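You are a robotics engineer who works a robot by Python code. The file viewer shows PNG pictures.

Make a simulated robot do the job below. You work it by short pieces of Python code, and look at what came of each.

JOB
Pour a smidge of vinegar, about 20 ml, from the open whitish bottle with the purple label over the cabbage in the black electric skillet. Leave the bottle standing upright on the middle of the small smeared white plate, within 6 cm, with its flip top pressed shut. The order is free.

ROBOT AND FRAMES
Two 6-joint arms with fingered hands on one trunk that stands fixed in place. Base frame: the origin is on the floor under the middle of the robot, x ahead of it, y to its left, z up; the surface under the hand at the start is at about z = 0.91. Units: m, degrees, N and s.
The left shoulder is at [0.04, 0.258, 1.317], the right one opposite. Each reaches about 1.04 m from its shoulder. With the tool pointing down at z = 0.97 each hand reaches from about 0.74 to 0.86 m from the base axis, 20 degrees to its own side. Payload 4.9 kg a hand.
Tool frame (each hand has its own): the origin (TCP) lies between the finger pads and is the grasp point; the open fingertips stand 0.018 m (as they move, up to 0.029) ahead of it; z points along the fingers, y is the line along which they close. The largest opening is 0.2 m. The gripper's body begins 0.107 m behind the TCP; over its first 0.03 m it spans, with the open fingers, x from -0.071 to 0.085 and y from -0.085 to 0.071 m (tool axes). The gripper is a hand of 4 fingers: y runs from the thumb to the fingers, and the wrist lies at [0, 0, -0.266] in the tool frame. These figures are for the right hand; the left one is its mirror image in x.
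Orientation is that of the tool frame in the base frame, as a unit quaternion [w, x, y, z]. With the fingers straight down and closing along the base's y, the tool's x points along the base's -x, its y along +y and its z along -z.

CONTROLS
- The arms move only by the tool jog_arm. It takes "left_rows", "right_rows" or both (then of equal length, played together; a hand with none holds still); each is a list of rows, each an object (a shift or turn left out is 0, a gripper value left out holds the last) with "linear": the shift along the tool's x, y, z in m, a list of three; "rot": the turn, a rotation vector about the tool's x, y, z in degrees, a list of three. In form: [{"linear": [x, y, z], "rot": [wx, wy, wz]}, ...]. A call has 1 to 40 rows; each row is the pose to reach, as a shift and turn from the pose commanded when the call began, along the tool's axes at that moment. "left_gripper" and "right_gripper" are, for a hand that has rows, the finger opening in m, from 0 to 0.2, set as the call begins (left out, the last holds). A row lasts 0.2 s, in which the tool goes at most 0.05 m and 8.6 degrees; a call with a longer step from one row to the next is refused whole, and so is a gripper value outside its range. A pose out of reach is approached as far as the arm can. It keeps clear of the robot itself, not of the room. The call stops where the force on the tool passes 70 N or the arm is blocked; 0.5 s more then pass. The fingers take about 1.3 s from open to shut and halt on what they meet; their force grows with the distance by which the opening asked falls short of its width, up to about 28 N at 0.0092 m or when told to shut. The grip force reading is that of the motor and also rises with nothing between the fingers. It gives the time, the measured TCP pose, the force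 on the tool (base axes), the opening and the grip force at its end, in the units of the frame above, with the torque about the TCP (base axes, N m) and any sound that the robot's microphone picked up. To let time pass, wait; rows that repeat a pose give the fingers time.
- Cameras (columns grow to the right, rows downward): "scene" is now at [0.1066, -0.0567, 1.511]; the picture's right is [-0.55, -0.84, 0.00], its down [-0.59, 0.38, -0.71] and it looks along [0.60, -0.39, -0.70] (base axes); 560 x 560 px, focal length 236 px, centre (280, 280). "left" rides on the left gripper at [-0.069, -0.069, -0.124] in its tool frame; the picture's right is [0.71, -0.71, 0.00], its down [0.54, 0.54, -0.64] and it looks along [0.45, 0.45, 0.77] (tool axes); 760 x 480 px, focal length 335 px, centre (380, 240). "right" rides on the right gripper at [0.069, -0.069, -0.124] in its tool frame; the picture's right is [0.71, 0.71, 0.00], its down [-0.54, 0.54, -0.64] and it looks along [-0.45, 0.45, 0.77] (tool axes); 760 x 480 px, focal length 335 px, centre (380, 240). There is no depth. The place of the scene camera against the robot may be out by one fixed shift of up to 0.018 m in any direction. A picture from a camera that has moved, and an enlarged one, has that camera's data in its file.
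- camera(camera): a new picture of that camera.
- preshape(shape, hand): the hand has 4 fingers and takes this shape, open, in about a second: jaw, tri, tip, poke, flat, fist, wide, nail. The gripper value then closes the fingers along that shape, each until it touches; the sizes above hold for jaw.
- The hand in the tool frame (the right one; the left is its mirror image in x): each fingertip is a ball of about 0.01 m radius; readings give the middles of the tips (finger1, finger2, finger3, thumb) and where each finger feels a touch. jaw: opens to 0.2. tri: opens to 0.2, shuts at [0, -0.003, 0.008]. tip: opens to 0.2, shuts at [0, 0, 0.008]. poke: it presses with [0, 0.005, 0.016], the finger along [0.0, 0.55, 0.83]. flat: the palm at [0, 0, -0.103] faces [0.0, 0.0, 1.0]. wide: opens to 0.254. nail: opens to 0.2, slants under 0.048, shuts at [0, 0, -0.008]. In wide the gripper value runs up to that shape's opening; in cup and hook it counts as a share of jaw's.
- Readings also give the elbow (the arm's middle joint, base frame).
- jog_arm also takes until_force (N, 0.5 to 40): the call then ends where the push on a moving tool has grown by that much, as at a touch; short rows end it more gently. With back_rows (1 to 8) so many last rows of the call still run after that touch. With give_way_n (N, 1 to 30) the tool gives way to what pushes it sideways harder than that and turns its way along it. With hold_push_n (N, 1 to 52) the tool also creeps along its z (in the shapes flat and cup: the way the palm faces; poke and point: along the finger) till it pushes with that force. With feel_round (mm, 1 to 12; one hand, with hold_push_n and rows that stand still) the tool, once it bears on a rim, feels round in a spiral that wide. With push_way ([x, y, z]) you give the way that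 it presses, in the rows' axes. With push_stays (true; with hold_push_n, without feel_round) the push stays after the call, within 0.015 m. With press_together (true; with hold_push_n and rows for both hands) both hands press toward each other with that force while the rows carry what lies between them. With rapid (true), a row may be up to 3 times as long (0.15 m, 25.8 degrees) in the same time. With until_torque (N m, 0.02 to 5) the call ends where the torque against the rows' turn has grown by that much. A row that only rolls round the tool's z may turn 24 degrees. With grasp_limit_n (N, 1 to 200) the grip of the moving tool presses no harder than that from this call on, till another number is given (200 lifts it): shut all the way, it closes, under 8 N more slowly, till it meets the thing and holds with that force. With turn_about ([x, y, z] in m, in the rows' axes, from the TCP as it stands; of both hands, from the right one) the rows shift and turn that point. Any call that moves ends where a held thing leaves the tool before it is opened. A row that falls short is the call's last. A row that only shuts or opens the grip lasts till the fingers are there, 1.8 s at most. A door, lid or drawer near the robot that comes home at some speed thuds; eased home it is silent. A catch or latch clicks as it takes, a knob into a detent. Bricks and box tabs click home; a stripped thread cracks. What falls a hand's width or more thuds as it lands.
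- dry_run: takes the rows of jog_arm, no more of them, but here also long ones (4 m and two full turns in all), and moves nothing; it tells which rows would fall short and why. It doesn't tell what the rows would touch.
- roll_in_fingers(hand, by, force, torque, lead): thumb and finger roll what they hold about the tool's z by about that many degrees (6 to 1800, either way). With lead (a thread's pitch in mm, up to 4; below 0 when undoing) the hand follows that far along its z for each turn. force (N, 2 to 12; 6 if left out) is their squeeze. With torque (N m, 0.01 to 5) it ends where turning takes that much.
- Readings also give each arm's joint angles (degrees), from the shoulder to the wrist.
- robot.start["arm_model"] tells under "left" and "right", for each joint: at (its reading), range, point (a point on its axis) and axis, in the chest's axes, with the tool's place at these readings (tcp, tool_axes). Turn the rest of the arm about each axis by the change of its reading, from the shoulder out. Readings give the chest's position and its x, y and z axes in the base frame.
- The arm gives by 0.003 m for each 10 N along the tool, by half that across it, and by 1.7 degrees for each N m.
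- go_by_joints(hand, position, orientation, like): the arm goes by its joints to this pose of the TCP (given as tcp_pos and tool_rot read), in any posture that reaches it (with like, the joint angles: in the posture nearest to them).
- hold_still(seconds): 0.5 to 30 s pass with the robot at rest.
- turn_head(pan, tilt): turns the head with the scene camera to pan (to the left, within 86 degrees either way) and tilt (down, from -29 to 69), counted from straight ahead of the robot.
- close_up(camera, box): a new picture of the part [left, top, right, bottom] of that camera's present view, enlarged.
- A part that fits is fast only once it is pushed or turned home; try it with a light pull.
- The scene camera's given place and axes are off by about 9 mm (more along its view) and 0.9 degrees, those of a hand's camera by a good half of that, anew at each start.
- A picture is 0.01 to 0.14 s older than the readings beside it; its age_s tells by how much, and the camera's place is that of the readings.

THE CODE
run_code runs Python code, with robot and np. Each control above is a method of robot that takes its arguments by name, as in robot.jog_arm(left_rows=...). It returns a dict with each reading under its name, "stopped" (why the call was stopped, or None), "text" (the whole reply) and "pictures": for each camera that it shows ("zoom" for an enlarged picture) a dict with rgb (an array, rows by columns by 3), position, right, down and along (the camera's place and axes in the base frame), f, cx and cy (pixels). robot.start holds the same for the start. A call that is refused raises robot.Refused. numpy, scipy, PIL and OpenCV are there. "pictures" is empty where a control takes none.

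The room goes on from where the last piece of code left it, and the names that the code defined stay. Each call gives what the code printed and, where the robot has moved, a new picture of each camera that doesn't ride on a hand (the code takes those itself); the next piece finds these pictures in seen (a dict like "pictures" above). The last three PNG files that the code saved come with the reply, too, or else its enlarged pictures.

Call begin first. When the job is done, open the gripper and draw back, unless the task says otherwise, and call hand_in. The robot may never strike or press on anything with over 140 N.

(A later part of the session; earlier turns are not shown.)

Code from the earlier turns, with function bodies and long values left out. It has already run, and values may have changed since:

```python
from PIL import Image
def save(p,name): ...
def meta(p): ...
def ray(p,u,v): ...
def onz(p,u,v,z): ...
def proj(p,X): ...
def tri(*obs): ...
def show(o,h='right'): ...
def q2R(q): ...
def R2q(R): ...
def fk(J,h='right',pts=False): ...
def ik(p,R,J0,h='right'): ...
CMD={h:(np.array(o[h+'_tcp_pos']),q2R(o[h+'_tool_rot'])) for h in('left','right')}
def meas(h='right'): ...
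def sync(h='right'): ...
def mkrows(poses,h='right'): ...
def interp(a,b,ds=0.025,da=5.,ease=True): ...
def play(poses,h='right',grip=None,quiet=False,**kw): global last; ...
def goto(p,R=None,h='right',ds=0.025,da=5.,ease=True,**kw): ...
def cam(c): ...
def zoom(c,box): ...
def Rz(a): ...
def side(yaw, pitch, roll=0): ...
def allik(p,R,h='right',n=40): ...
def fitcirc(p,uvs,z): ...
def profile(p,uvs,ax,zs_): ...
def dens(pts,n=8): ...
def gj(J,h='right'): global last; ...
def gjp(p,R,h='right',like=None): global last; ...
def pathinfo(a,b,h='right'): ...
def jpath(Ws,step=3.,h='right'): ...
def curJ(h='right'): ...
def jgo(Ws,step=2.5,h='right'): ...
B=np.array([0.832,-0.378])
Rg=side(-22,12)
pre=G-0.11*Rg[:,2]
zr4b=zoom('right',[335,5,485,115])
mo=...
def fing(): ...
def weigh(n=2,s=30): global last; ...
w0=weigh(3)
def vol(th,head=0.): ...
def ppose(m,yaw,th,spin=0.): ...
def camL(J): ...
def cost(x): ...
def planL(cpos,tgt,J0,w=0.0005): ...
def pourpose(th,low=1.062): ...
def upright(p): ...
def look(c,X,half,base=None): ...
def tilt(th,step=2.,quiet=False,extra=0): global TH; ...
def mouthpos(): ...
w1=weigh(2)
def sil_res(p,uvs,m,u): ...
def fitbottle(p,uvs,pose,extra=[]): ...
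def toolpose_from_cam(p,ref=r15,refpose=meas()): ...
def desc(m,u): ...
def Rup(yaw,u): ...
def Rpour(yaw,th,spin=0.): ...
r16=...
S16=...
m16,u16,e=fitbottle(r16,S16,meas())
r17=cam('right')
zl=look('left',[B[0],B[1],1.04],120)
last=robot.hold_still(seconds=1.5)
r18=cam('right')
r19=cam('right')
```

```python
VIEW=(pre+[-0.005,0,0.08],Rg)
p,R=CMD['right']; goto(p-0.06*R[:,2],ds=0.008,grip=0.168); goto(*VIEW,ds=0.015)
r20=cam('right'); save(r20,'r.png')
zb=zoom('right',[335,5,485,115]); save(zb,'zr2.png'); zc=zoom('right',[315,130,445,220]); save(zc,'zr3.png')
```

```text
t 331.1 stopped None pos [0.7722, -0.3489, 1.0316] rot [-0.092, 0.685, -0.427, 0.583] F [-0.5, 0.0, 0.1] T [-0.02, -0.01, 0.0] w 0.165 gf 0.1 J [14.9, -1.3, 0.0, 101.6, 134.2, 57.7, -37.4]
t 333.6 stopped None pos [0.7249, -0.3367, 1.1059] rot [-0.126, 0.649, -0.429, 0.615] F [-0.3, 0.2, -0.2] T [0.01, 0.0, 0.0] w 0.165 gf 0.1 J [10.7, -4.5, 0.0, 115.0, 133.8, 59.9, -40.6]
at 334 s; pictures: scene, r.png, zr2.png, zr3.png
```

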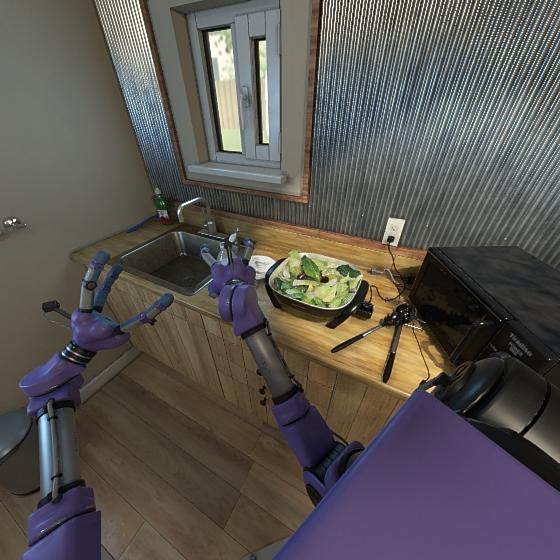

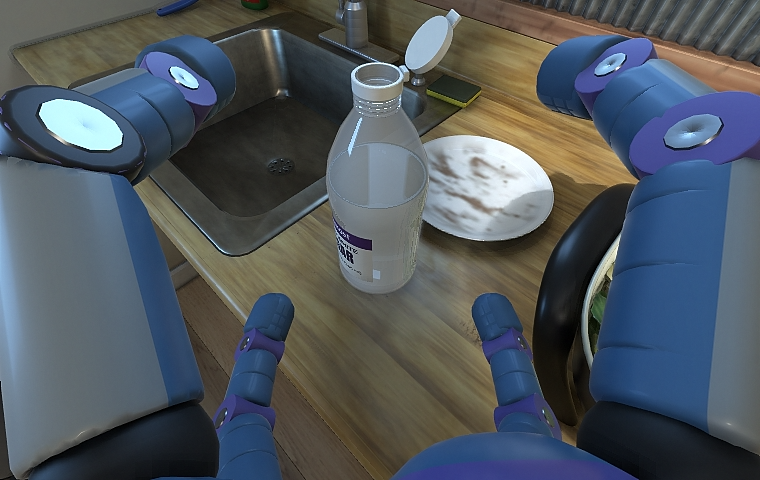

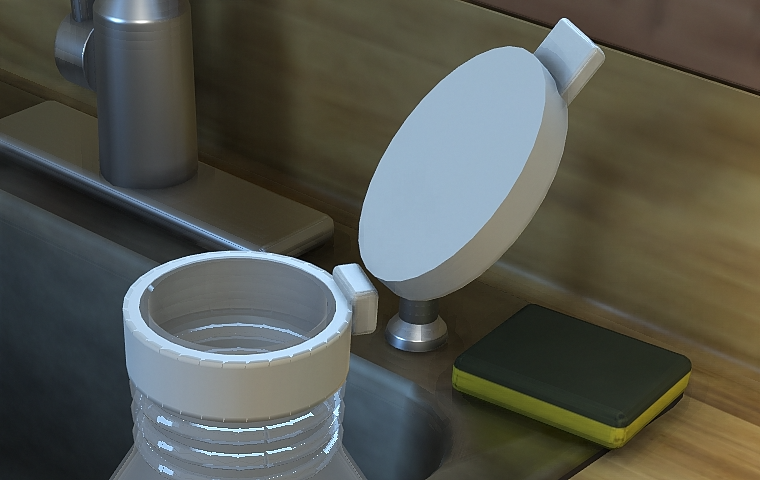

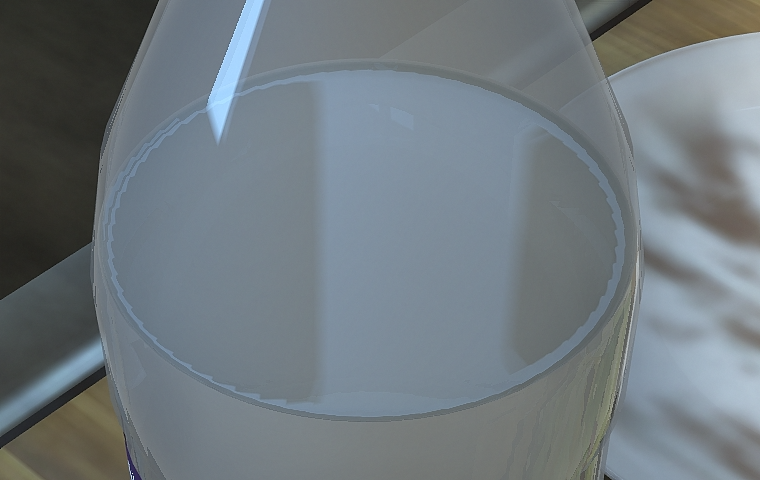

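```python
zb20,zc20=zb,zc
mo20=[(123,308),(145,274),(195,255),(240,251),(298,259),(338,282),(352,312),(332,342),(286,360),(236,365),(175,356),(134,332)]
c20=fitcirc(zb,mo20,1.126); print(c20, fitcirc(zr4b,mo,1.126))
B2=B+(c20[0]-fitcirc(zr4b,mo,1.126)[0]); print(B2)
Rg2=side(-22,4); G2=np.array([*B2,0.996])-0.004*Rg2[:,2]
pre2=G2-0.10*Rg2[:,2]+[0,0,0.012]
for p in (pre2,G2): print(ik(p,Rg2,curJ()))
d=robot.dry_run(right_rows=mkrows([(pre2,Rg2),(G2,Rg2)])); print(d['text'])
if d['text'].startswith('every row'):
    goto(pre2,Rg2,ds=0.012,grip=0.16)
    goto(G2+[0,0,0.004],Rg2,ds=0.008,until_force=4)
    r21=cam('right'); save(r21,'r.png')
    zl=look('left',[B[0]-.03,B[1],1.0],110); Image.fromarray(upright(zl)).save('zl.png')
```

```text
(array([ 0.8243, -0.3733]), np.float64(0.0163), np.float64(0.0004)) (array([ 0.8301, -0.3783]), np.float64(0.0167), np.float64(0.0004))
[ 0.8262 -0.373 ]
(array([  3.4079,  -4.1276,   0.    , 103.7603, 120.6053,  34.2962,
        -9.9314]), 2.7082916319628935e-12)
(array([ 17.0114,   1.9266,   0.    ,  84.0835, 117.7552,  30.609 ,
         2.1549]), 9.191139929149068e-09)
every row is in reach
right fingertips at the last pose, as now bent (base frame): [[0.809, -0.437, 1.06], [0.802, -0.434, 0.929], [0.851, -0.312, 0.929], [0.859, -0.315, 1.061]]
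t 336.2 stopped None pos [0.7304, -0.3356, 1.0138] rot [-0.137, 0.611, -0.404, 0.667] F [0.4, 0.0, -0.4] T [0.01, 0.01, 0.02] w 0.159 gf 0.1 J [3.3, -4.2, 0.0, 103.9, 120.8, 34.5, -10.2]
t 341.1 stopped None pos [0.8237, -0.3722, 0.9981] rot [-0.136, 0.611, -0.404, 0.667] F [0.0, -0.5, 0.3] T [-0.06, 0.0, 0.03] w 0.159 gf 0.1 J [17.1, 1.9, 0.0, 84.7, 119.0, 31.2, 0.5]
at 341 s; pictures: scene, r.png, zl.png
```

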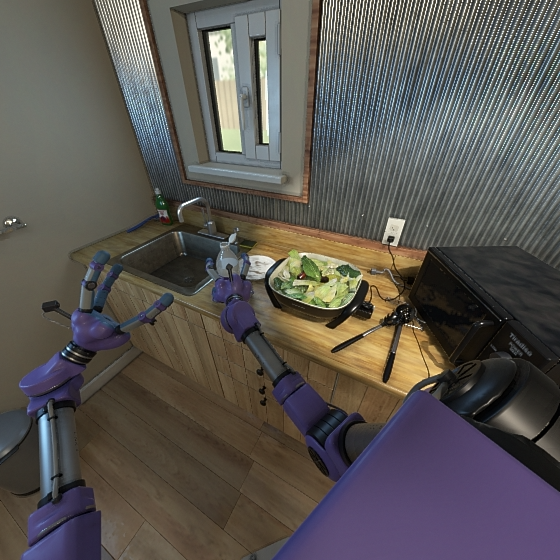

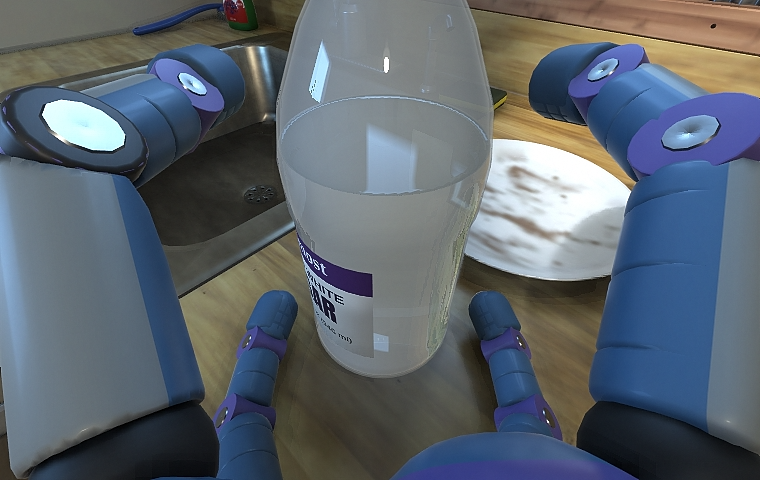

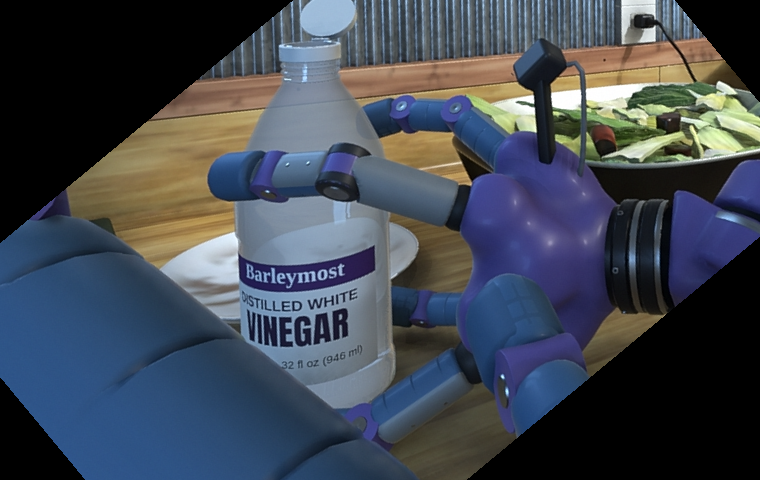

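```python
play([CMD['right']]*2,grip=0.14)
G2=G2+0.002*Rg2[:,2]+[0,0,0.001]
goto(G2,Rg2,ds=0.002,until_force=4)
play([CMD['right']]*4,grip=0.10,grasp_limit_n=6); fing()
def normals():
    print('  n',(np.array(last['right_touch'])-np.array(last['right_fingertips'])).round(4).tolist())
normals()
r22=cam('right'); save(r22,'r.png')
```

```text
t 342.6 stopped None pos [0.8236, -0.3721, 0.9983] rot [-0.136, 0.611, -0.404, 0.667] F [0.6, -0.1, 0.5] T [0.0, 0.01, -0.01] w 0.139 gf 0.1 J [17.0, 1.9, 0.0, 84.8, 119.1, 31.3, 0.4]
t 343.5 stopped None pos [0.824, -0.3718, 0.9973] rot [-0.137, 0.611, -0.404, 0.667] F [0.0, 0.1, -1.0] T [0.0, -0.02, 0.01] w 0.1392 gf 0.0 J [17.2, 1.9, 0.0, 84.2, 118.5, 31.0, 1.2]
t 344.9 stopped None pos [0.8241, -0.3717, 0.9974] rot [-0.136, 0.611, -0.405, 0.666] F [0.7, 0.7, 1.8] T [0.02, 0.07, -0.02] w 0.119 gf 5.9 J [17.2, 1.9, 0.0, 84.2, 118.6, 31.1, 1.0]
   right_wrist_force: [0.7, 0.7, 1.8]
   right_mean force: [0.25, 0.53, 1.14]
   right_wrist_torque: [0.02, 0.07, -0.02]
   right_gripper_width: 0.119
   right_gripper_force: 5.9
   right_fingertips: [[0.0687, 0.0, 0.0087], [0.0011, 0.0673, 0.0079], [-0.0689, -0.001, 0.0076], [0.0003, -0.0696, 0.0077]]
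   right_touch: [[0.0625, -0.0043, 0.0092], [-0.0045, 0.0607, 0.0091], [-0.0634, 0.0051, 0.0097], [0.0036, -0.0644, 0.0052]]
  n [[-0.0062, -0.0043, 0.0005], [-0.0056, -0.0066, 0.0012], [0.0055, 0.0061, 0.0021], [0.0033, 0.0052, -0.0025]]
at 345 s; pictures: scene, r.png
```

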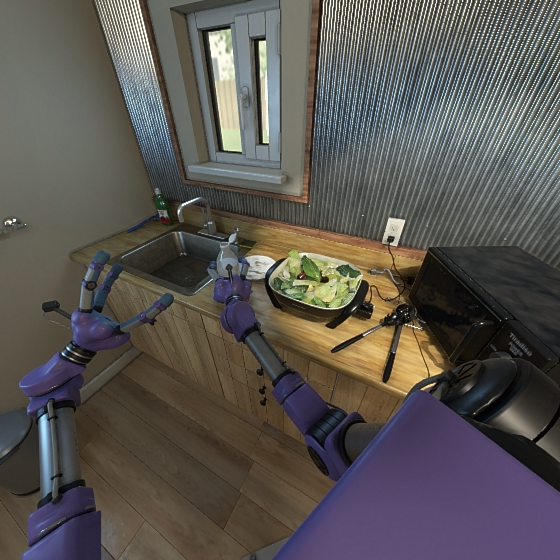

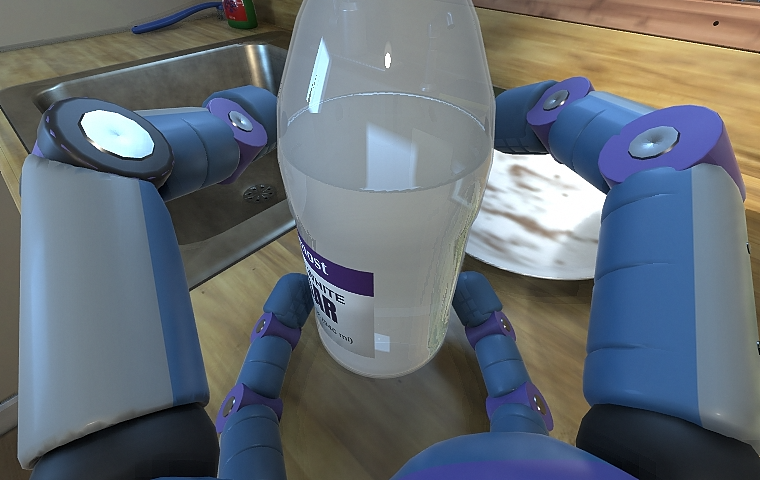

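```python
play([CMD['right']]*2,grip=0.138)
G2=G2+0.005*Rg2[:,2]
goto(G2,Rg2,ds=0.002,until_force=4)
play([CMD['right']]*4,grip=0.10,grasp_limit_n=6); normals()
r22=cam('right'); pose22=meas()
play([CMD['right']]*4,grip=0.09,grasp_limit_n=24); fing(); normals()
r23=cam('right'); save(r23,'r23.png')
goto(G2+[0,0,0.012],Rg2,ds=0.003); last=robot.hold_still(seconds=2); fing(); normals()
r24=cam('right'); save(r24,'r.png')
```

```text
t 346.1 stopped None pos [0.8245, -0.3723, 0.9969] rot [-0.136, 0.611, -0.405, 0.667] F [-0.2, -0.2, -0.1] T [0.03, 0.0, 0.0] w 0.1392 gf 0.0 J [17.3, 2.0, 0.0, 84.1, 118.5, 30.9, 1.3]
t 347.4 stopped None pos [0.8286, -0.3737, 0.9961] rot [-0.136, 0.611, -0.405, 0.667] F [-0.1, -0.7, 0.0] T [0.01, 0.03, 0.02] w 0.1391 gf 0.2 J [18.0, 2.1, 0.0, 82.9, 118.1, 30.6, 2.2]
t 348.6 stopped None pos [0.8291, -0.3736, 0.9964] rot [-0.136, 0.611, -0.405, 0.667] F [2.4, -0.1, 0.8] T [0.0, 0.0, -0.01] w 0.1181 gf 5.9 J [18.1, 2.1, 0.0, 82.9, 118.1, 30.7, 2.1]
  n [[-0.0053, -0.0041, -0.0032], [-0.0065, -0.0056, 0.0007], [0.005, 0.0055, -0.0016], [0.003, 0.0062, -0.0038]]
t 350.0 stopped None pos [0.8287, -0.3747, 0.9968] rot [-0.135, 0.611, -0.405, 0.667] F [0.1, -0.8, 2.7] T [-0.03, 0.01, -0.02] w 0.1107 gf 24.1 J [18.1, 2.2, 0.0, 82.9, 118.3, 30.6, 1.9]
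   right_wrist_force: [0.1, -0.8, 2.7]
   right_mean force: [1.97, 0.22, 1.74]
   right_wrist_torque: [-0.03, 0.01, -0.02]
   right_gripper_width: 0.1107
   right_gripper_force: 24.1
   right_fingertips: [[0.0646, 0.0008, 0.0081], [0.0013, 0.0623, 0.0065], [-0.0646, -0.0027, 0.0073], [0.0, -0.0655, 0.0079]]
   right_touch: [[0.0599, -0.0021, 0.0053], [-0.0014, 0.059, 0.0076], [-0.059, 0.0025, 0.0056], [0.0028, -0.0607, 0.006]]
  n [[-0.0047, -0.0029, -0.0028], [-0.0027, -0.0033, 0.0011], [0.0056, 0.0052, -0.0017], [0.0028, 0.0048, -0.0019]]
t 351.5 stopped None pos [0.8293, -0.3746, 1.0062] rot [-0.137, 0.611, -0.405, 0.666] F [-0.7, 1.1, -7.8] T [-0.03, 0.07, 0.01] w 0.1104 gf 24.0 J [18.3, 2.2, 0.0, 84.4, 120.8, 31.8, -1.4]
   right_wrist_force: [0.5, -0.4, -7.9]
   right_mean force: [0.04, 0.04, -7.46]
   right_wrist_torque: [0.03, 0.05, 0.01]
   right_gripper_width: 0.1102
   right_gripper_force: 24.1
   right_fingertips: [[0.0646, 0.0008, 0.008], [0.0025, 0.0642, 0.0086], [-0.0642, -0.0008, 0.0069], [-0.0003, -0.0642, 0.0079]]
   right_touch: [[0.0589, -0.0025, 0.0065], [-0.003, 0.0589, 0.01], [-0.0596, 0.0037, 0.0059], [0.0031, -0.0596, 0.0064]]
  n [[-0.0057, -0.0033, -0.0015], [-0.0055, -0.0053, 0.0014], [0.0046, 0.0045, -0.001], [0.0034, 0.0046, -0.0015]]
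at 354 s; pictures: scene, r23.png, r.png
```

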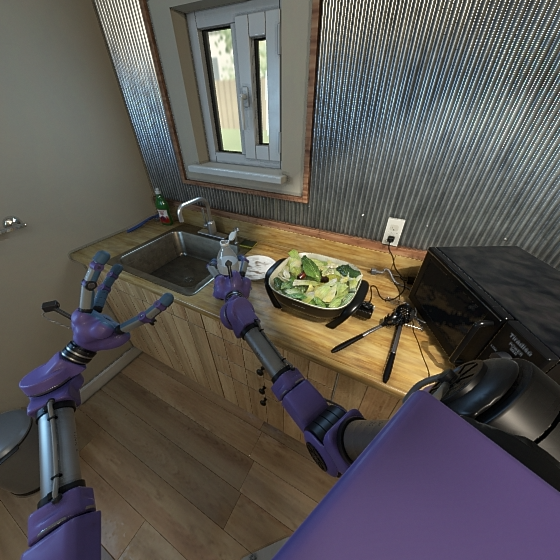

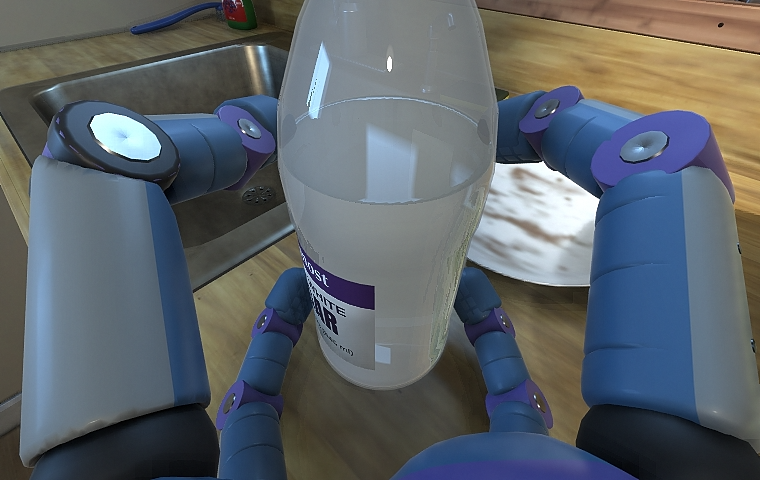

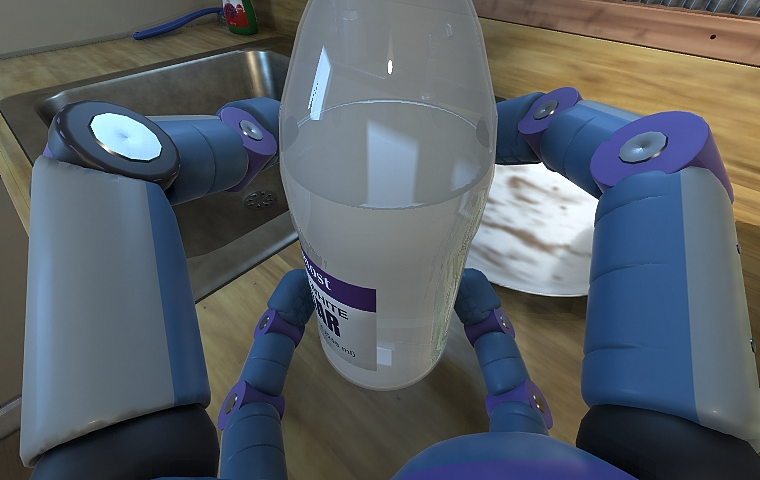

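```python
LB=[268,88,508,240]
zlev0=zoom('right',LB); save(zlev0,'lev0.png')
pT=np.array([0.8287,-0.3747,0.9968])
mouth_t=Rg2.T@(np.array([*B2,1.1265])+0.002*Rg2[:,2]-pT); u_t=Rg2.T@np.array([0,0,1.]); print(mouth_t,u_t)
M=np.array([0.642,-0.592,1.16]); YAW=-64.
dirp=np.array([np.cos(np.radians(YAW+90)),np.sin(np.radians(YAW+90)),0])
def pourpose(th,low=1.052):
    t=np.radians(th); z=low+np.logaddexp(300*(0.218*np.cos(t)+0.043*np.sin(t)),300*(0.19*np.cos(t)+0.074*np.sin(t)))/300+0.035*max(0,1-th/45)
    k=0.06*max(0,1-th/55)
    return ppose(np.array([M[0],M[1],z])-k*dirp,YAW,th)
p0,R0=pourpose(0); lift=np.array([G2[0],G2[1],p0[2]])
J=curJ()
seq=interp((lift,Rg2),(p0,R0),0.08,15,False)+[pourpose(t) for t in (15,30,45,60,70,78)]
for p,R in seq:
    J,e=ik(p,R,J); print(p.round(3),J.round(0),round(e,4),fk(J,pts=True)[2][3].round(2))
d=robot.dry_run(right_rows=mkrows([(lift,Rg2)]+seq)); print(d['text'])
if d['text'].startswith('every row'):
    goto(lift,Rg2,ds=0.018); goto(p0,R0,ds=0.016,da=3); TH=0
    tilt(68,2.6,extra=4); fing()
    LC=cam('left')
    zl=look('left',mouthpos()-[0.0,0,0.05],50,LC); Image.fromarray(upright(zl)).save('zl.png')
    r25=cam('right'); save(r25,'r.png')
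```

```text
[ 0.0909 -0.0918 -0.01  ] [ 0.7054 -0.7054 -0.0698]
[ 0.781 -0.423  1.175] [ 22.   6.   0. 104. 127.  58. -26.] 0.0 [ 0.21 -0.3   0.99]
[ 0.733 -0.472  1.175] [ 19.  10.   0. 108. 120.  67. -23.] 0.0 [ 0.19 -0.32  0.98]
[ 0.684 -0.521  1.175] [ 16.  16.   0. 112. 114.  77. -21.] 0.0 [ 0.17 -0.36  0.98]
[ 0.636 -0.57   1.175] [ 13.  23.   0. 114. 109.  88. -19.] 0.0 [ 0.15 -0.41  0.99]
[ 0.588 -0.619  1.175] [ 10.  33.   0. 116. 106. 100. -17.] 0.0 [ 0.12 -0.46  1.01]
[ 0.573 -0.627  1.172] [  7.  36.   0. 117. 106. 103. -31.] 0.0 [ 0.11 -0.48  1.02]
[ 0.559 -0.633  1.162] [  4.  38.   0. 118. 106. 105. -44.] 0.0 [ 0.09 -0.49  1.03]
[ 0.55  -0.638  1.149] [  2.  39.   0. 118. 104. 105. -56.] 0.0 [ 0.08 -0.49  1.03]
[ 0.541 -0.642  1.147] [  0.  41.   0. 118. 104. 106. -70.] 0.0 [ 0.07 -0.5   1.03]
[ 0.533 -0.646  1.143] [ -2.  43.   0. 119. 104. 107. -78.] 0.0 [ 0.06 -0.51  1.04]
[ 0.528 -0.648  1.138] [ -3.  43.   0. 119. 103. 107. -85.] 0.0 [ 0.06 -0.51  1.04]
every row is in reach
right fingertips at the last pose, as now bent (base frame): [[0.563, -0.644, 1.191], [0.483, -0.677, 1.173], [0.499, -0.667, 1.083], [0.581, -0.635, 1.102]]
t 356.7 stopped None pos [0.8307, -0.3739, 1.1762] rot [-0.136, 0.61, -0.404, 0.668] F [0.2, -0.2, -6.4] T [0.01, 0.08, -0.03] w 0.1103 gf 23.5 J [26.5, 2.7, 0.0, 97.5, 136.1, 50.7, -31.1]
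t 363.7 stopped None pos [0.5887, -0.6188, 1.1744] rot [0.113, 0.426, -0.596, 0.672] F [0.1, 0.1, -7.4] T [0.0, 0.01, -0.02] w 0.1096 gf 23.4 J [9.7, 32.3, 0.0, 115.7, 105.9, 100.1, -17.6]
t 372.7 stopped None pos [0.535, -0.646, 1.1429] rot [0.495, 0.661, -0.274, 0.492] F [0.1, 0.9, -8.4] T [0.09, -0.12, 0.01] w 0.1051 gf 24.0 J [-1.5, 42.2, 0.0, 118.6, 103.5, 106.9, -76.2]
   right_wrist_force: [0.1, 0.9, -8.4]
   right_mean force: [0.19, 0.17, -7.54]
   right_wrist_torque: [0.09, -0.12, 0.01]
   right_gripper_width: 0.1051
   right_gripper_force: 24.0
   right_fingertips: [[0.0586, 0.0067, 0.0069], [0.0034, 0.0566, 0.0071], [-0.0637, -0.0067, 0.007], [0.0006, -0.0627, 0.0069]]
   right_touch: [[0.0552, 0.0037, 0.0063], [-0.0012, 0.0515, 0.0086], [-0.0596, -0.0018, 0.0059], [0.0026, -0.0563, 0.006]]
at 373 s; pictures: scene, lev0.png, zl.png, r.png
```

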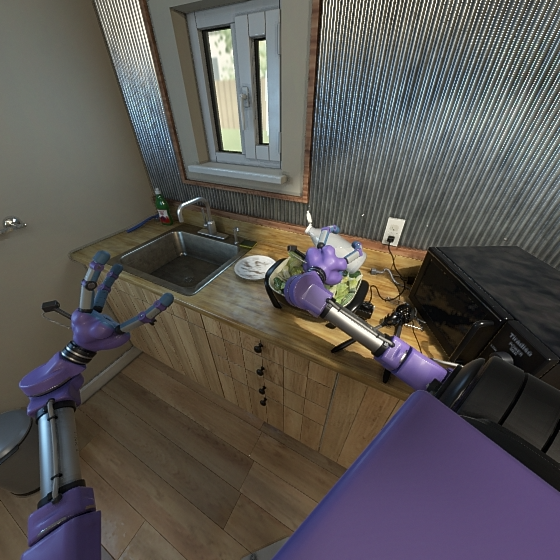

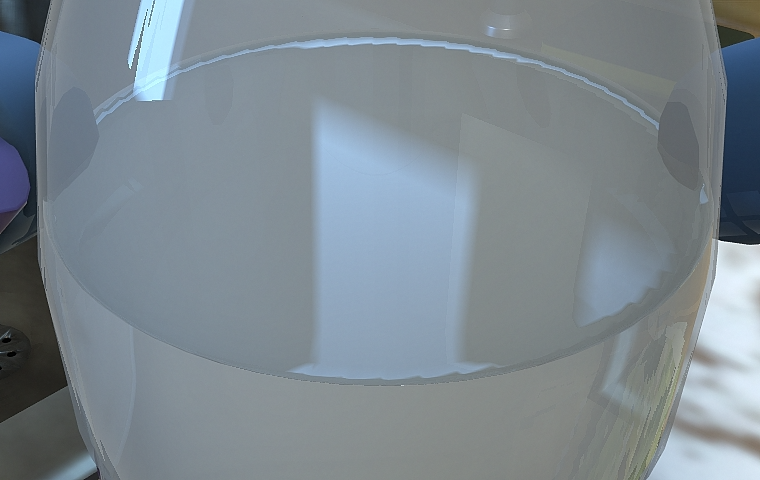

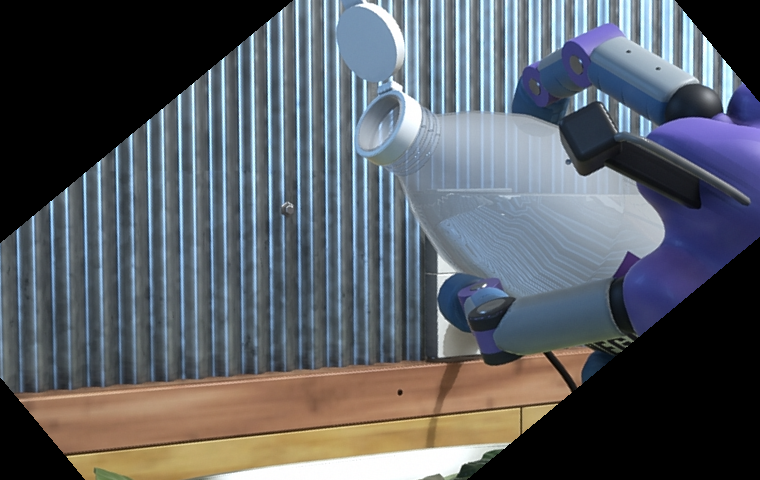

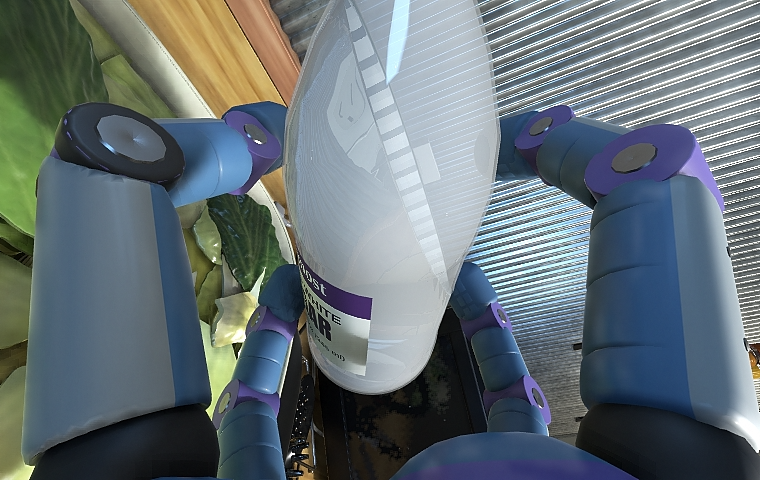

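```python
def neck(half=36,dz=0.012):
    return upright(look('left',mouthpos()-[0,0,dz],half,LC))
def tips(): print('  tips',last['right_fingertips'],last['right_gripper_width'],'T',last['right_wrist_torque'])
tilt(73,0.7,extra=3); tips()
a=neck(); last=robot.hold_still(seconds=2); tips(); b=neck()
Image.fromarray(np.vstack([a[60:420],b[60:420]])).save('a.png')
r26=cam('right'); save(r26,'r.png')
```

```text
t 375.7 stopped None pos [0.5309, -0.6487, 1.1398] rot [0.519, 0.672, -0.242, 0.469] F [-0.5, 0.7, -7.7] T [0.08, -0.09, 0.0] w 0.1039 gf 23.7 J [-2.5, 43.0, 0.0, 118.7, 103.5, 107.2, -80.6]
  tips [[0.0586, 0.0067, 0.0069], [0.0034, 0.0566, 0.0071], [-0.0638, -0.0078, 0.0068], [0.0007, -0.0623, 0.0083]] 0.1039 T [0.08, -0.09, 0.0]
  tips [[0.0586, 0.0067, 0.0069], [0.0034, 0.0566, 0.0071], [-0.0638, -0.0078, 0.0068], [0.0007, -0.0623, 0.0083]] 0.1039 T [0.09, -0.06, -0.03]
at 378 s; pictures: scene, a.png, r.png
```

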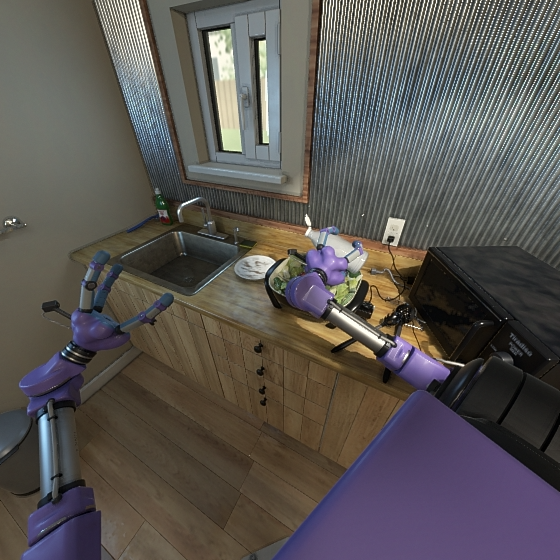

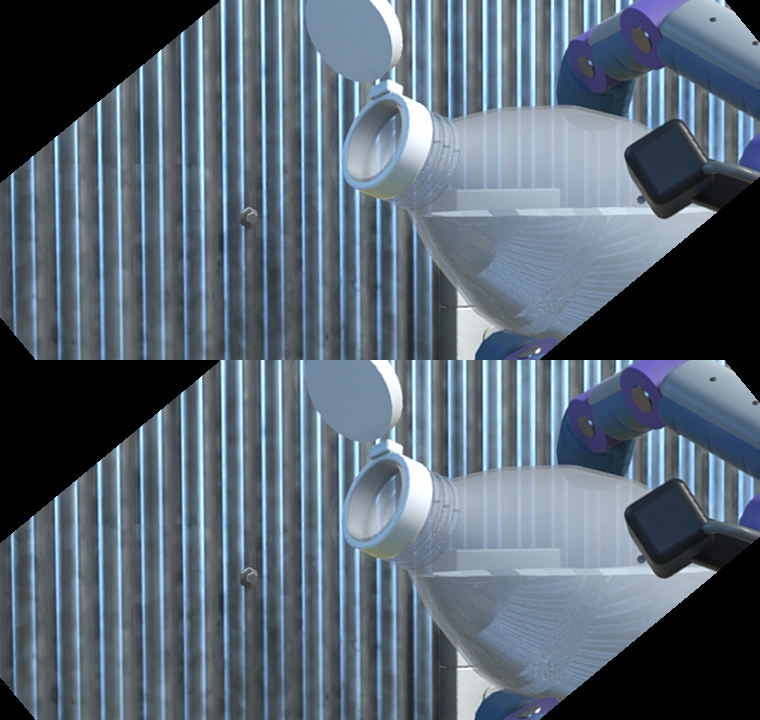

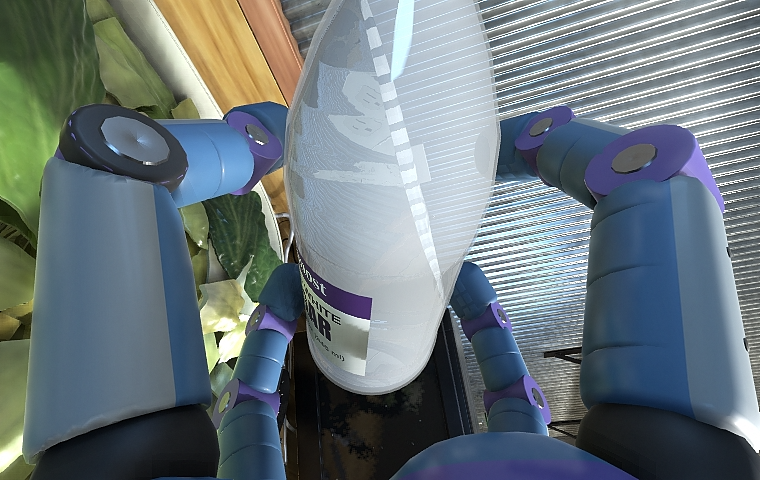

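```python
tilt(76.5,0.5,extra=3); tips()
a=neck(30,0.008); Image.fromarray(a).save('a.png')
zl=look('left',mouthpos()-[0.04,0,0.08],85,LC); Image.fromarray(upright(zl)).save('zl.png')
print(mouthpos())
```

```text
t 380.8 stopped None pos [0.5305, -0.6487, 1.1379] rot [0.533, 0.678, -0.222, 0.454] F [-0.1, 0.0, -8.2] T [0.05, -0.06, 0.01] w 0.1039 gf 24.0 J [-3.0, 43.2, 0.0, 118.8, 103.3, 107.3, -83.4]
  tips [[0.0586, 0.0067, 0.0069], [0.0034, 0.0566, 0.0071], [-0.0638, -0.0078, 0.0068], [0.0007, -0.0623, 0.0083]] 0.1039 T [0.05, -0.06, 0.01]
[ 0.6433 -0.5923  1.1677]
at 381 s; pictures: scene, a.png, zl.png
```

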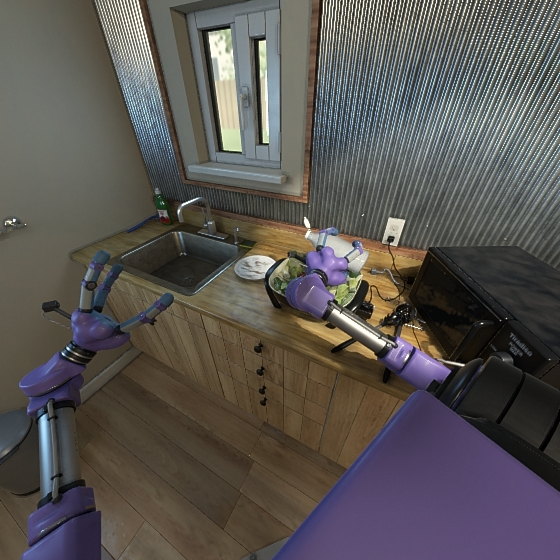

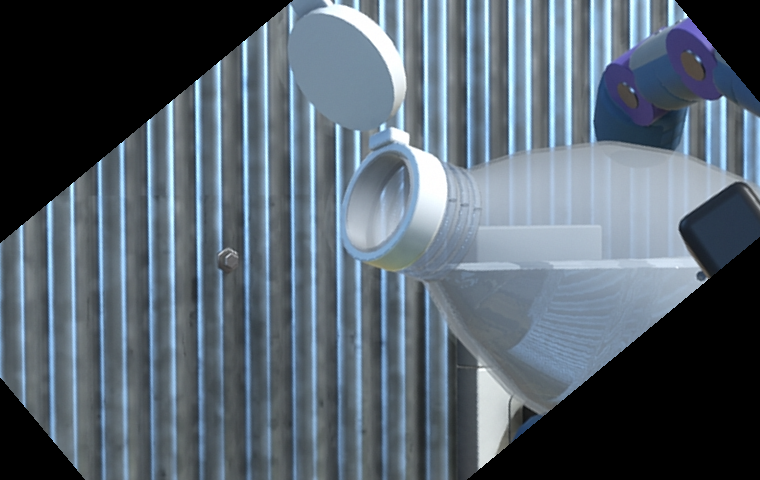

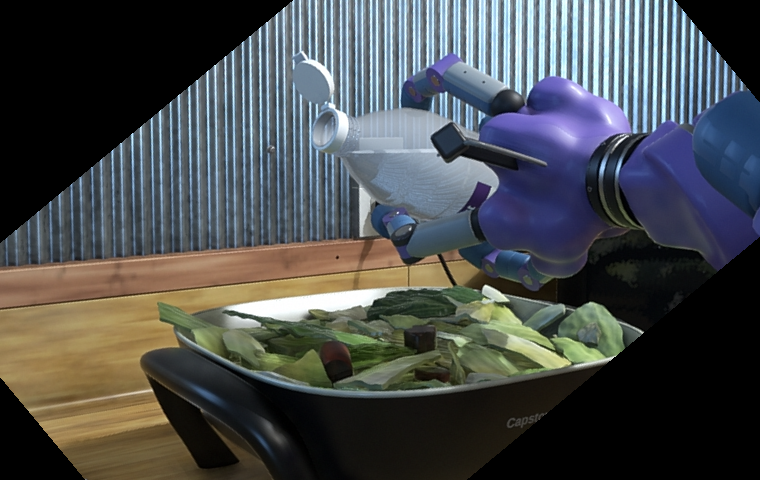

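```python
from PIL import ImageDraw
def shot(label):
    z=look('left',mouthpos()-[0,0,0.045],44,LC); im=Image.fromarray(upright(z)[40:480,230:530].copy()); ImageDraw.Draw(im).text((5,425),label,fill=(255,255,0)); return np.asarray(im)
def truetilt(): return np.degrees(np.arccos((meas()[1]@u_t)[2]))
ims=[]
for th in (78.0,78.8,79.5):
    tilt(th,0.4,quiet=True); ims.append(shot(f"{th} {truetilt():.2f} t={last['t']}"))
last=robot.hold_still(seconds=0.5); ims.append(shot(f"hold {truetilt():.2f} t={last['t']}"))
tilt(76,1.5,quiet=True); ims.append(shot(f"76 {truetilt():.2f} t={last['t']}")); tips()
Image.fromarray(np.hstack(ims)).save('a.png')
```

```text
tips [[0.059, 0.0077, 0.0069], [0.0034, 0.0566, 0.0071], [-0.0629, -0.0077, 0.0075], [0.0007, -0.0623, 0.0083]] 0.1038 T [0.07, -0.07, -0.01]
at 386 s; pictures: scene, a.png
```

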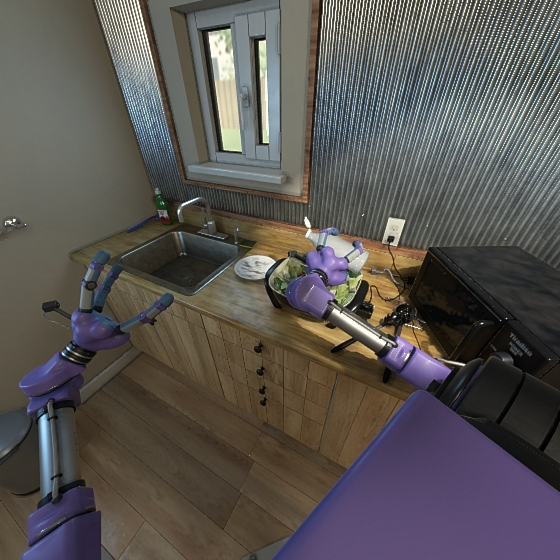

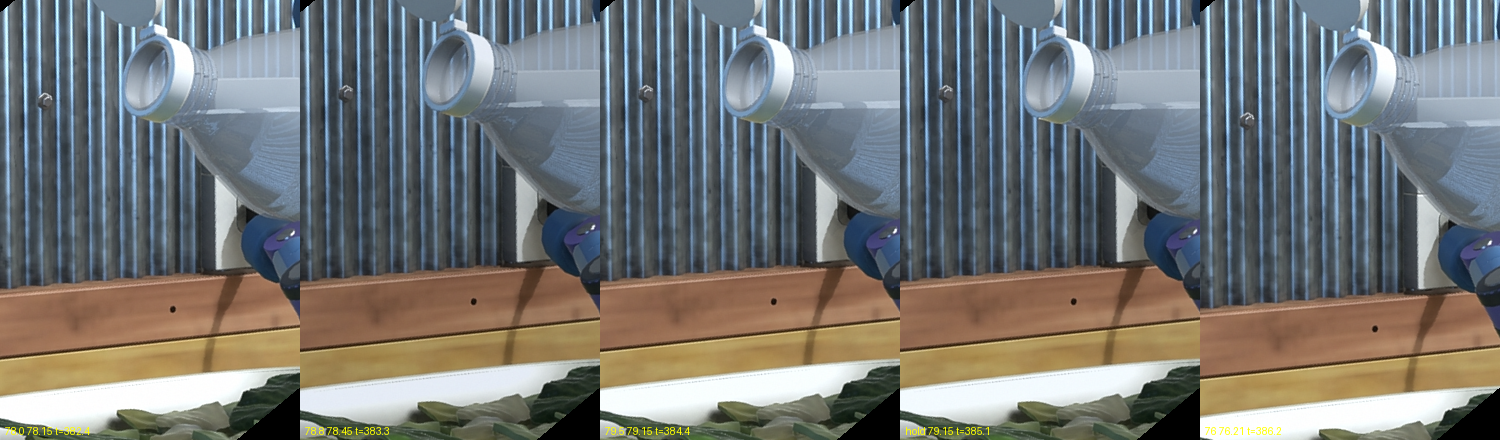

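```python
Image.fromarray(np.hstack([im[0:200,100:260] for im in ims[1:]])).resize((1280,400),Image.BICUBIC).save('b.png')
ims=[]
for th in (79.6,80.4):
    tilt(th,0.8,quiet=True); ims.append(shot(f"{th} {truetilt():.2f} t={last['t']}"))
for i in range(2):
    last=robot.hold_still(seconds=0.5); ims.append(shot(f"hold {truetilt():.2f} t={last['t']}"))
tilt(76,2,quiet=True); ims.append(shot(f"76 {truetilt():.2f} t={last['t']}")); tips()
Image.fromarray(np.hstack(ims)).save('a.png')
```

```text
tips [[0.059, 0.0077, 0.0069], [0.0034, 0.0566, 0.0071], [-0.0629, -0.0077, 0.0075], [0.0007, -0.0623, 0.0083]] 0.1035 T [0.1, -0.07, 0.0]
at 392 s; pictures: scene, b.png, a.png
```

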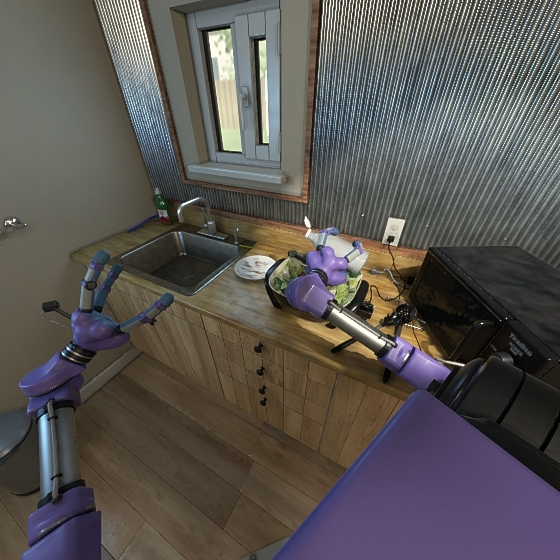

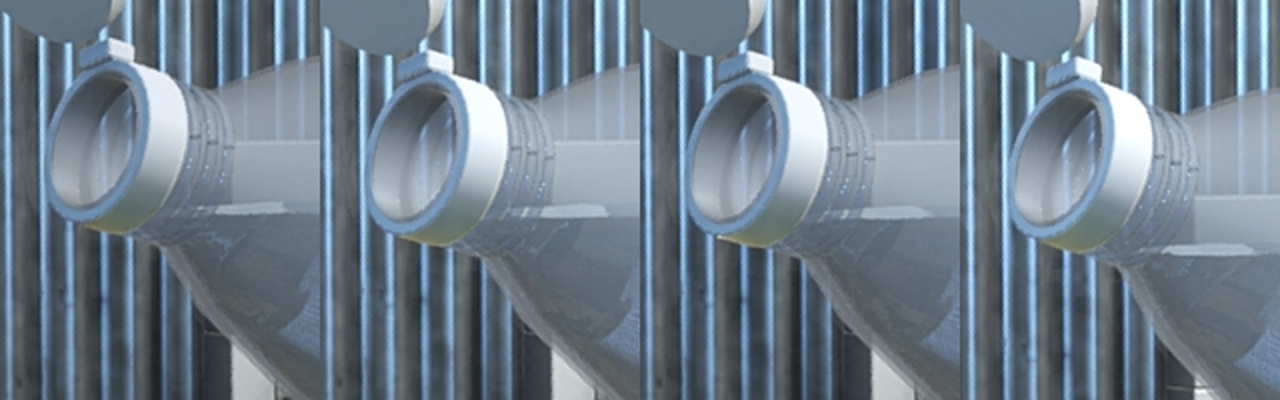

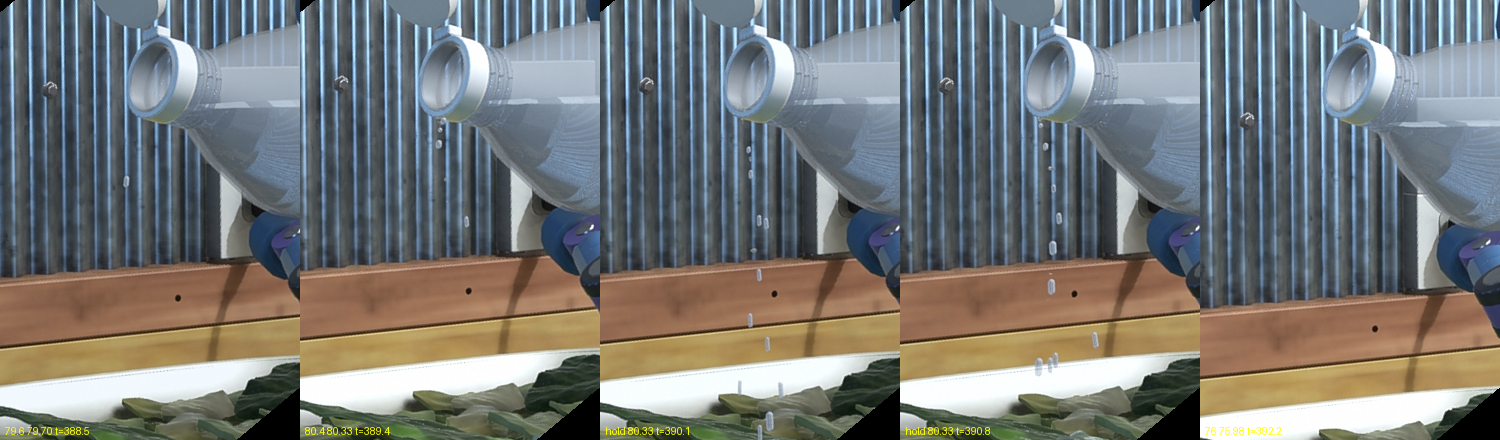

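```python
tilt(4,3.,extra=5); tips()
last=robot.hold_still(seconds=3)
r27=cam('right'); save(r27,'r.png')
zlev1=zoom('right',LB); save(zlev1,'lev1.png')
w2=weigh(2); tips()
```

```text
t 402.2 stopped None pos [0.5834, -0.6221, 1.1738] rot [0.137, 0.445, -0.58, 0.668] F [0.0, 0.6, -7.8] T [0.01, -0.03, 0.02] w 0.1018 gf 24.7 J [8.7, 33.9, 0.0, 116.4, 106.4, 101.0, -20.9]
  tips [[0.0591, 0.0095, 0.0063], [0.0039, 0.057, 0.0069], [-0.062, -0.0069, 0.0083], [-0.0005, -0.0596, 0.0083]] 0.1018 T [0.01, -0.03, 0.02]
weights [-7.46 -7.5 ] mean [ 0.005  0.05  -7.48 ]
  tips [[0.0591, 0.0095, 0.0063], [0.0039, 0.057, 0.0069], [-0.062, -0.0069, 0.0083], [-0.0005, -0.0596, 0.0083]] 0.1017 T [0.02, 0.01, -0.02]
at 465 s; pictures: scene, r.png, lev1.png
```

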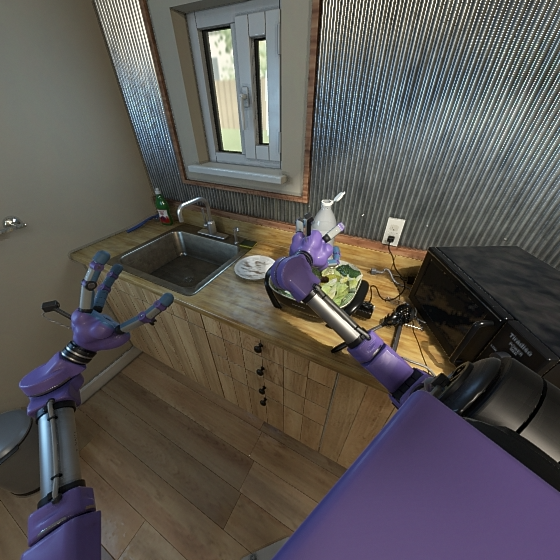

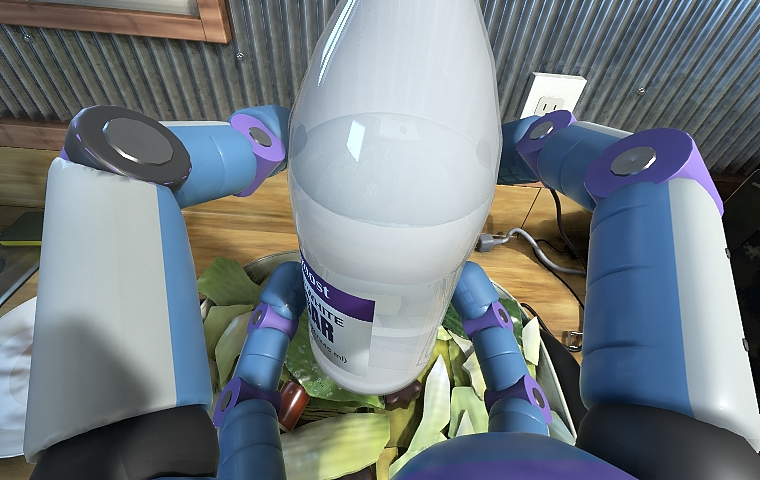

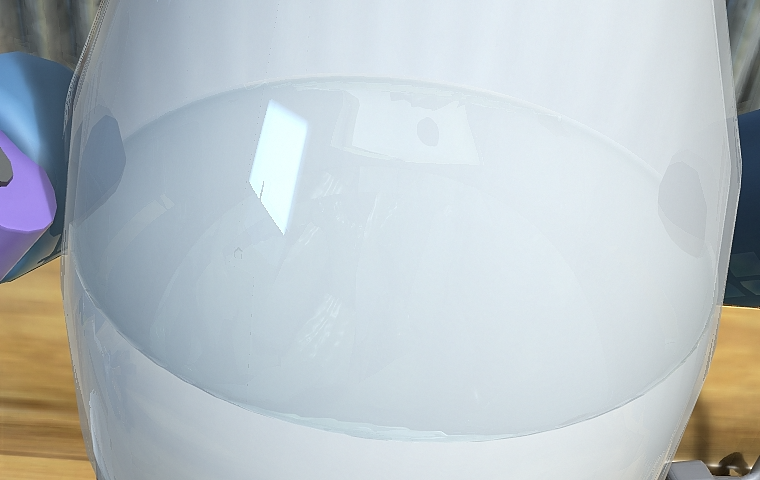

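```python
w2=np.vstack([w2,weigh(4)]); tips(); W0=np.r_[w0[:,2],w1[:,2]].mean(); print(W0,w2[:,2].mean(),(w2[:,2].mean()-W0)/9.81*1000, 'sd xy',np.r_[w0[:,:2].ravel(),w1[:,:2].ravel(),w2[:,:2].ravel()].std())
r28=cam('right'); save(r28,'r.png')
```

```text
weights [-7.52 -7.52 -7.5  -7.52] mean [ 0.01   -0.0375 -7.515 ]
  tips [[0.0591, 0.0095, 0.0063], [0.0032, 0.0582, 0.0068], [-0.062, -0.0069, 0.0083], [-0.0005, -0.0596, 0.0083]] 0.1016 T [0.03, 0.01, 0.0]
-7.532000000000001 -7.503333333333333 2.9221882432892916 sd xy 0.029062486114810514
at 585 s; pictures: scene, r.png
```

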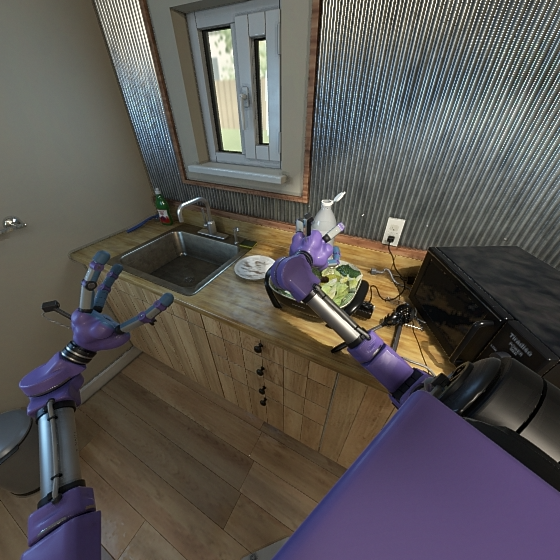

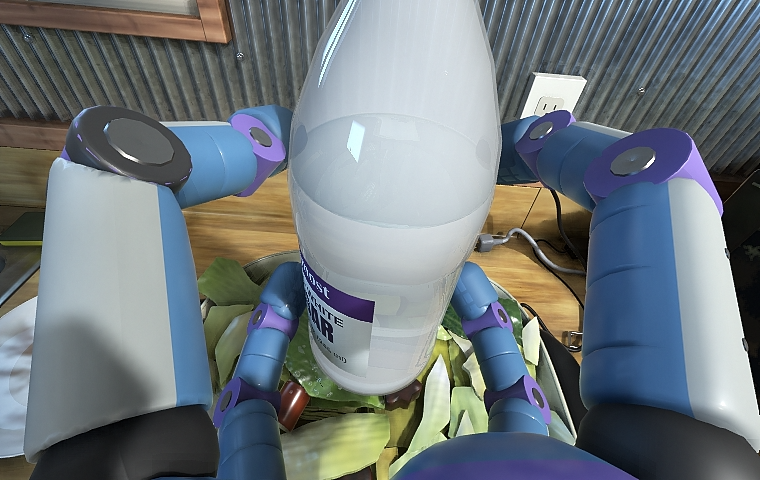

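```python
ims_prev=ims
tilt(76,3.,extra=3); tips()
a=shot(f"76 {truetilt():.2f}")
tilt(78.8,0.6,extra=2); b=shot(f"78.8 {truetilt():.2f}"); tips()
Image.fromarray(np.hstack([im[0:200,100:290] for im in (ims_prev[4],a,b,ims_prev[0])])).resize((1520,400),Image.BICUBIC).save('b.png')
```

```text
t 593.2 stopped None pos [0.5299, -0.6496, 1.1381] rot [0.532, 0.676, -0.227, 0.458] F [-0.7, 0.1, -8.5] T [0.06, -0.09, 0.02] w 0.1012 gf 23.9 J [-2.8, 43.1, 0.0, 118.5, 103.3, 106.9, -82.6]
  tips [[0.0571, 0.0099, 0.007], [0.004, 0.0567, 0.0071], [-0.0612, -0.0084, 0.0068], [-0.0005, -0.0596, 0.0083]] 0.1012 T [0.06, -0.09, 0.02]
t 595.1 stopped None pos [0.5284, -0.6488, 1.136] rot [0.544, 0.681, -0.209, 0.444] F [-0.1, -0.4, -7.5] T [0.1, -0.08, 0.02] w 0.1012 gf 23.8 J [-3.2, 43.1, 0.0, 118.6, 103.0, 107.0, -85.2]
  tips [[0.0571, 0.0099, 0.007], [0.0039, 0.0573, 0.0078], [-0.0612, -0.0084, 0.0068], [-0.0005, -0.0596, 0.0083]] 0.1012 T [0.1, -0.08, 0.02]
at 595 s; pictures: scene, b.png
```

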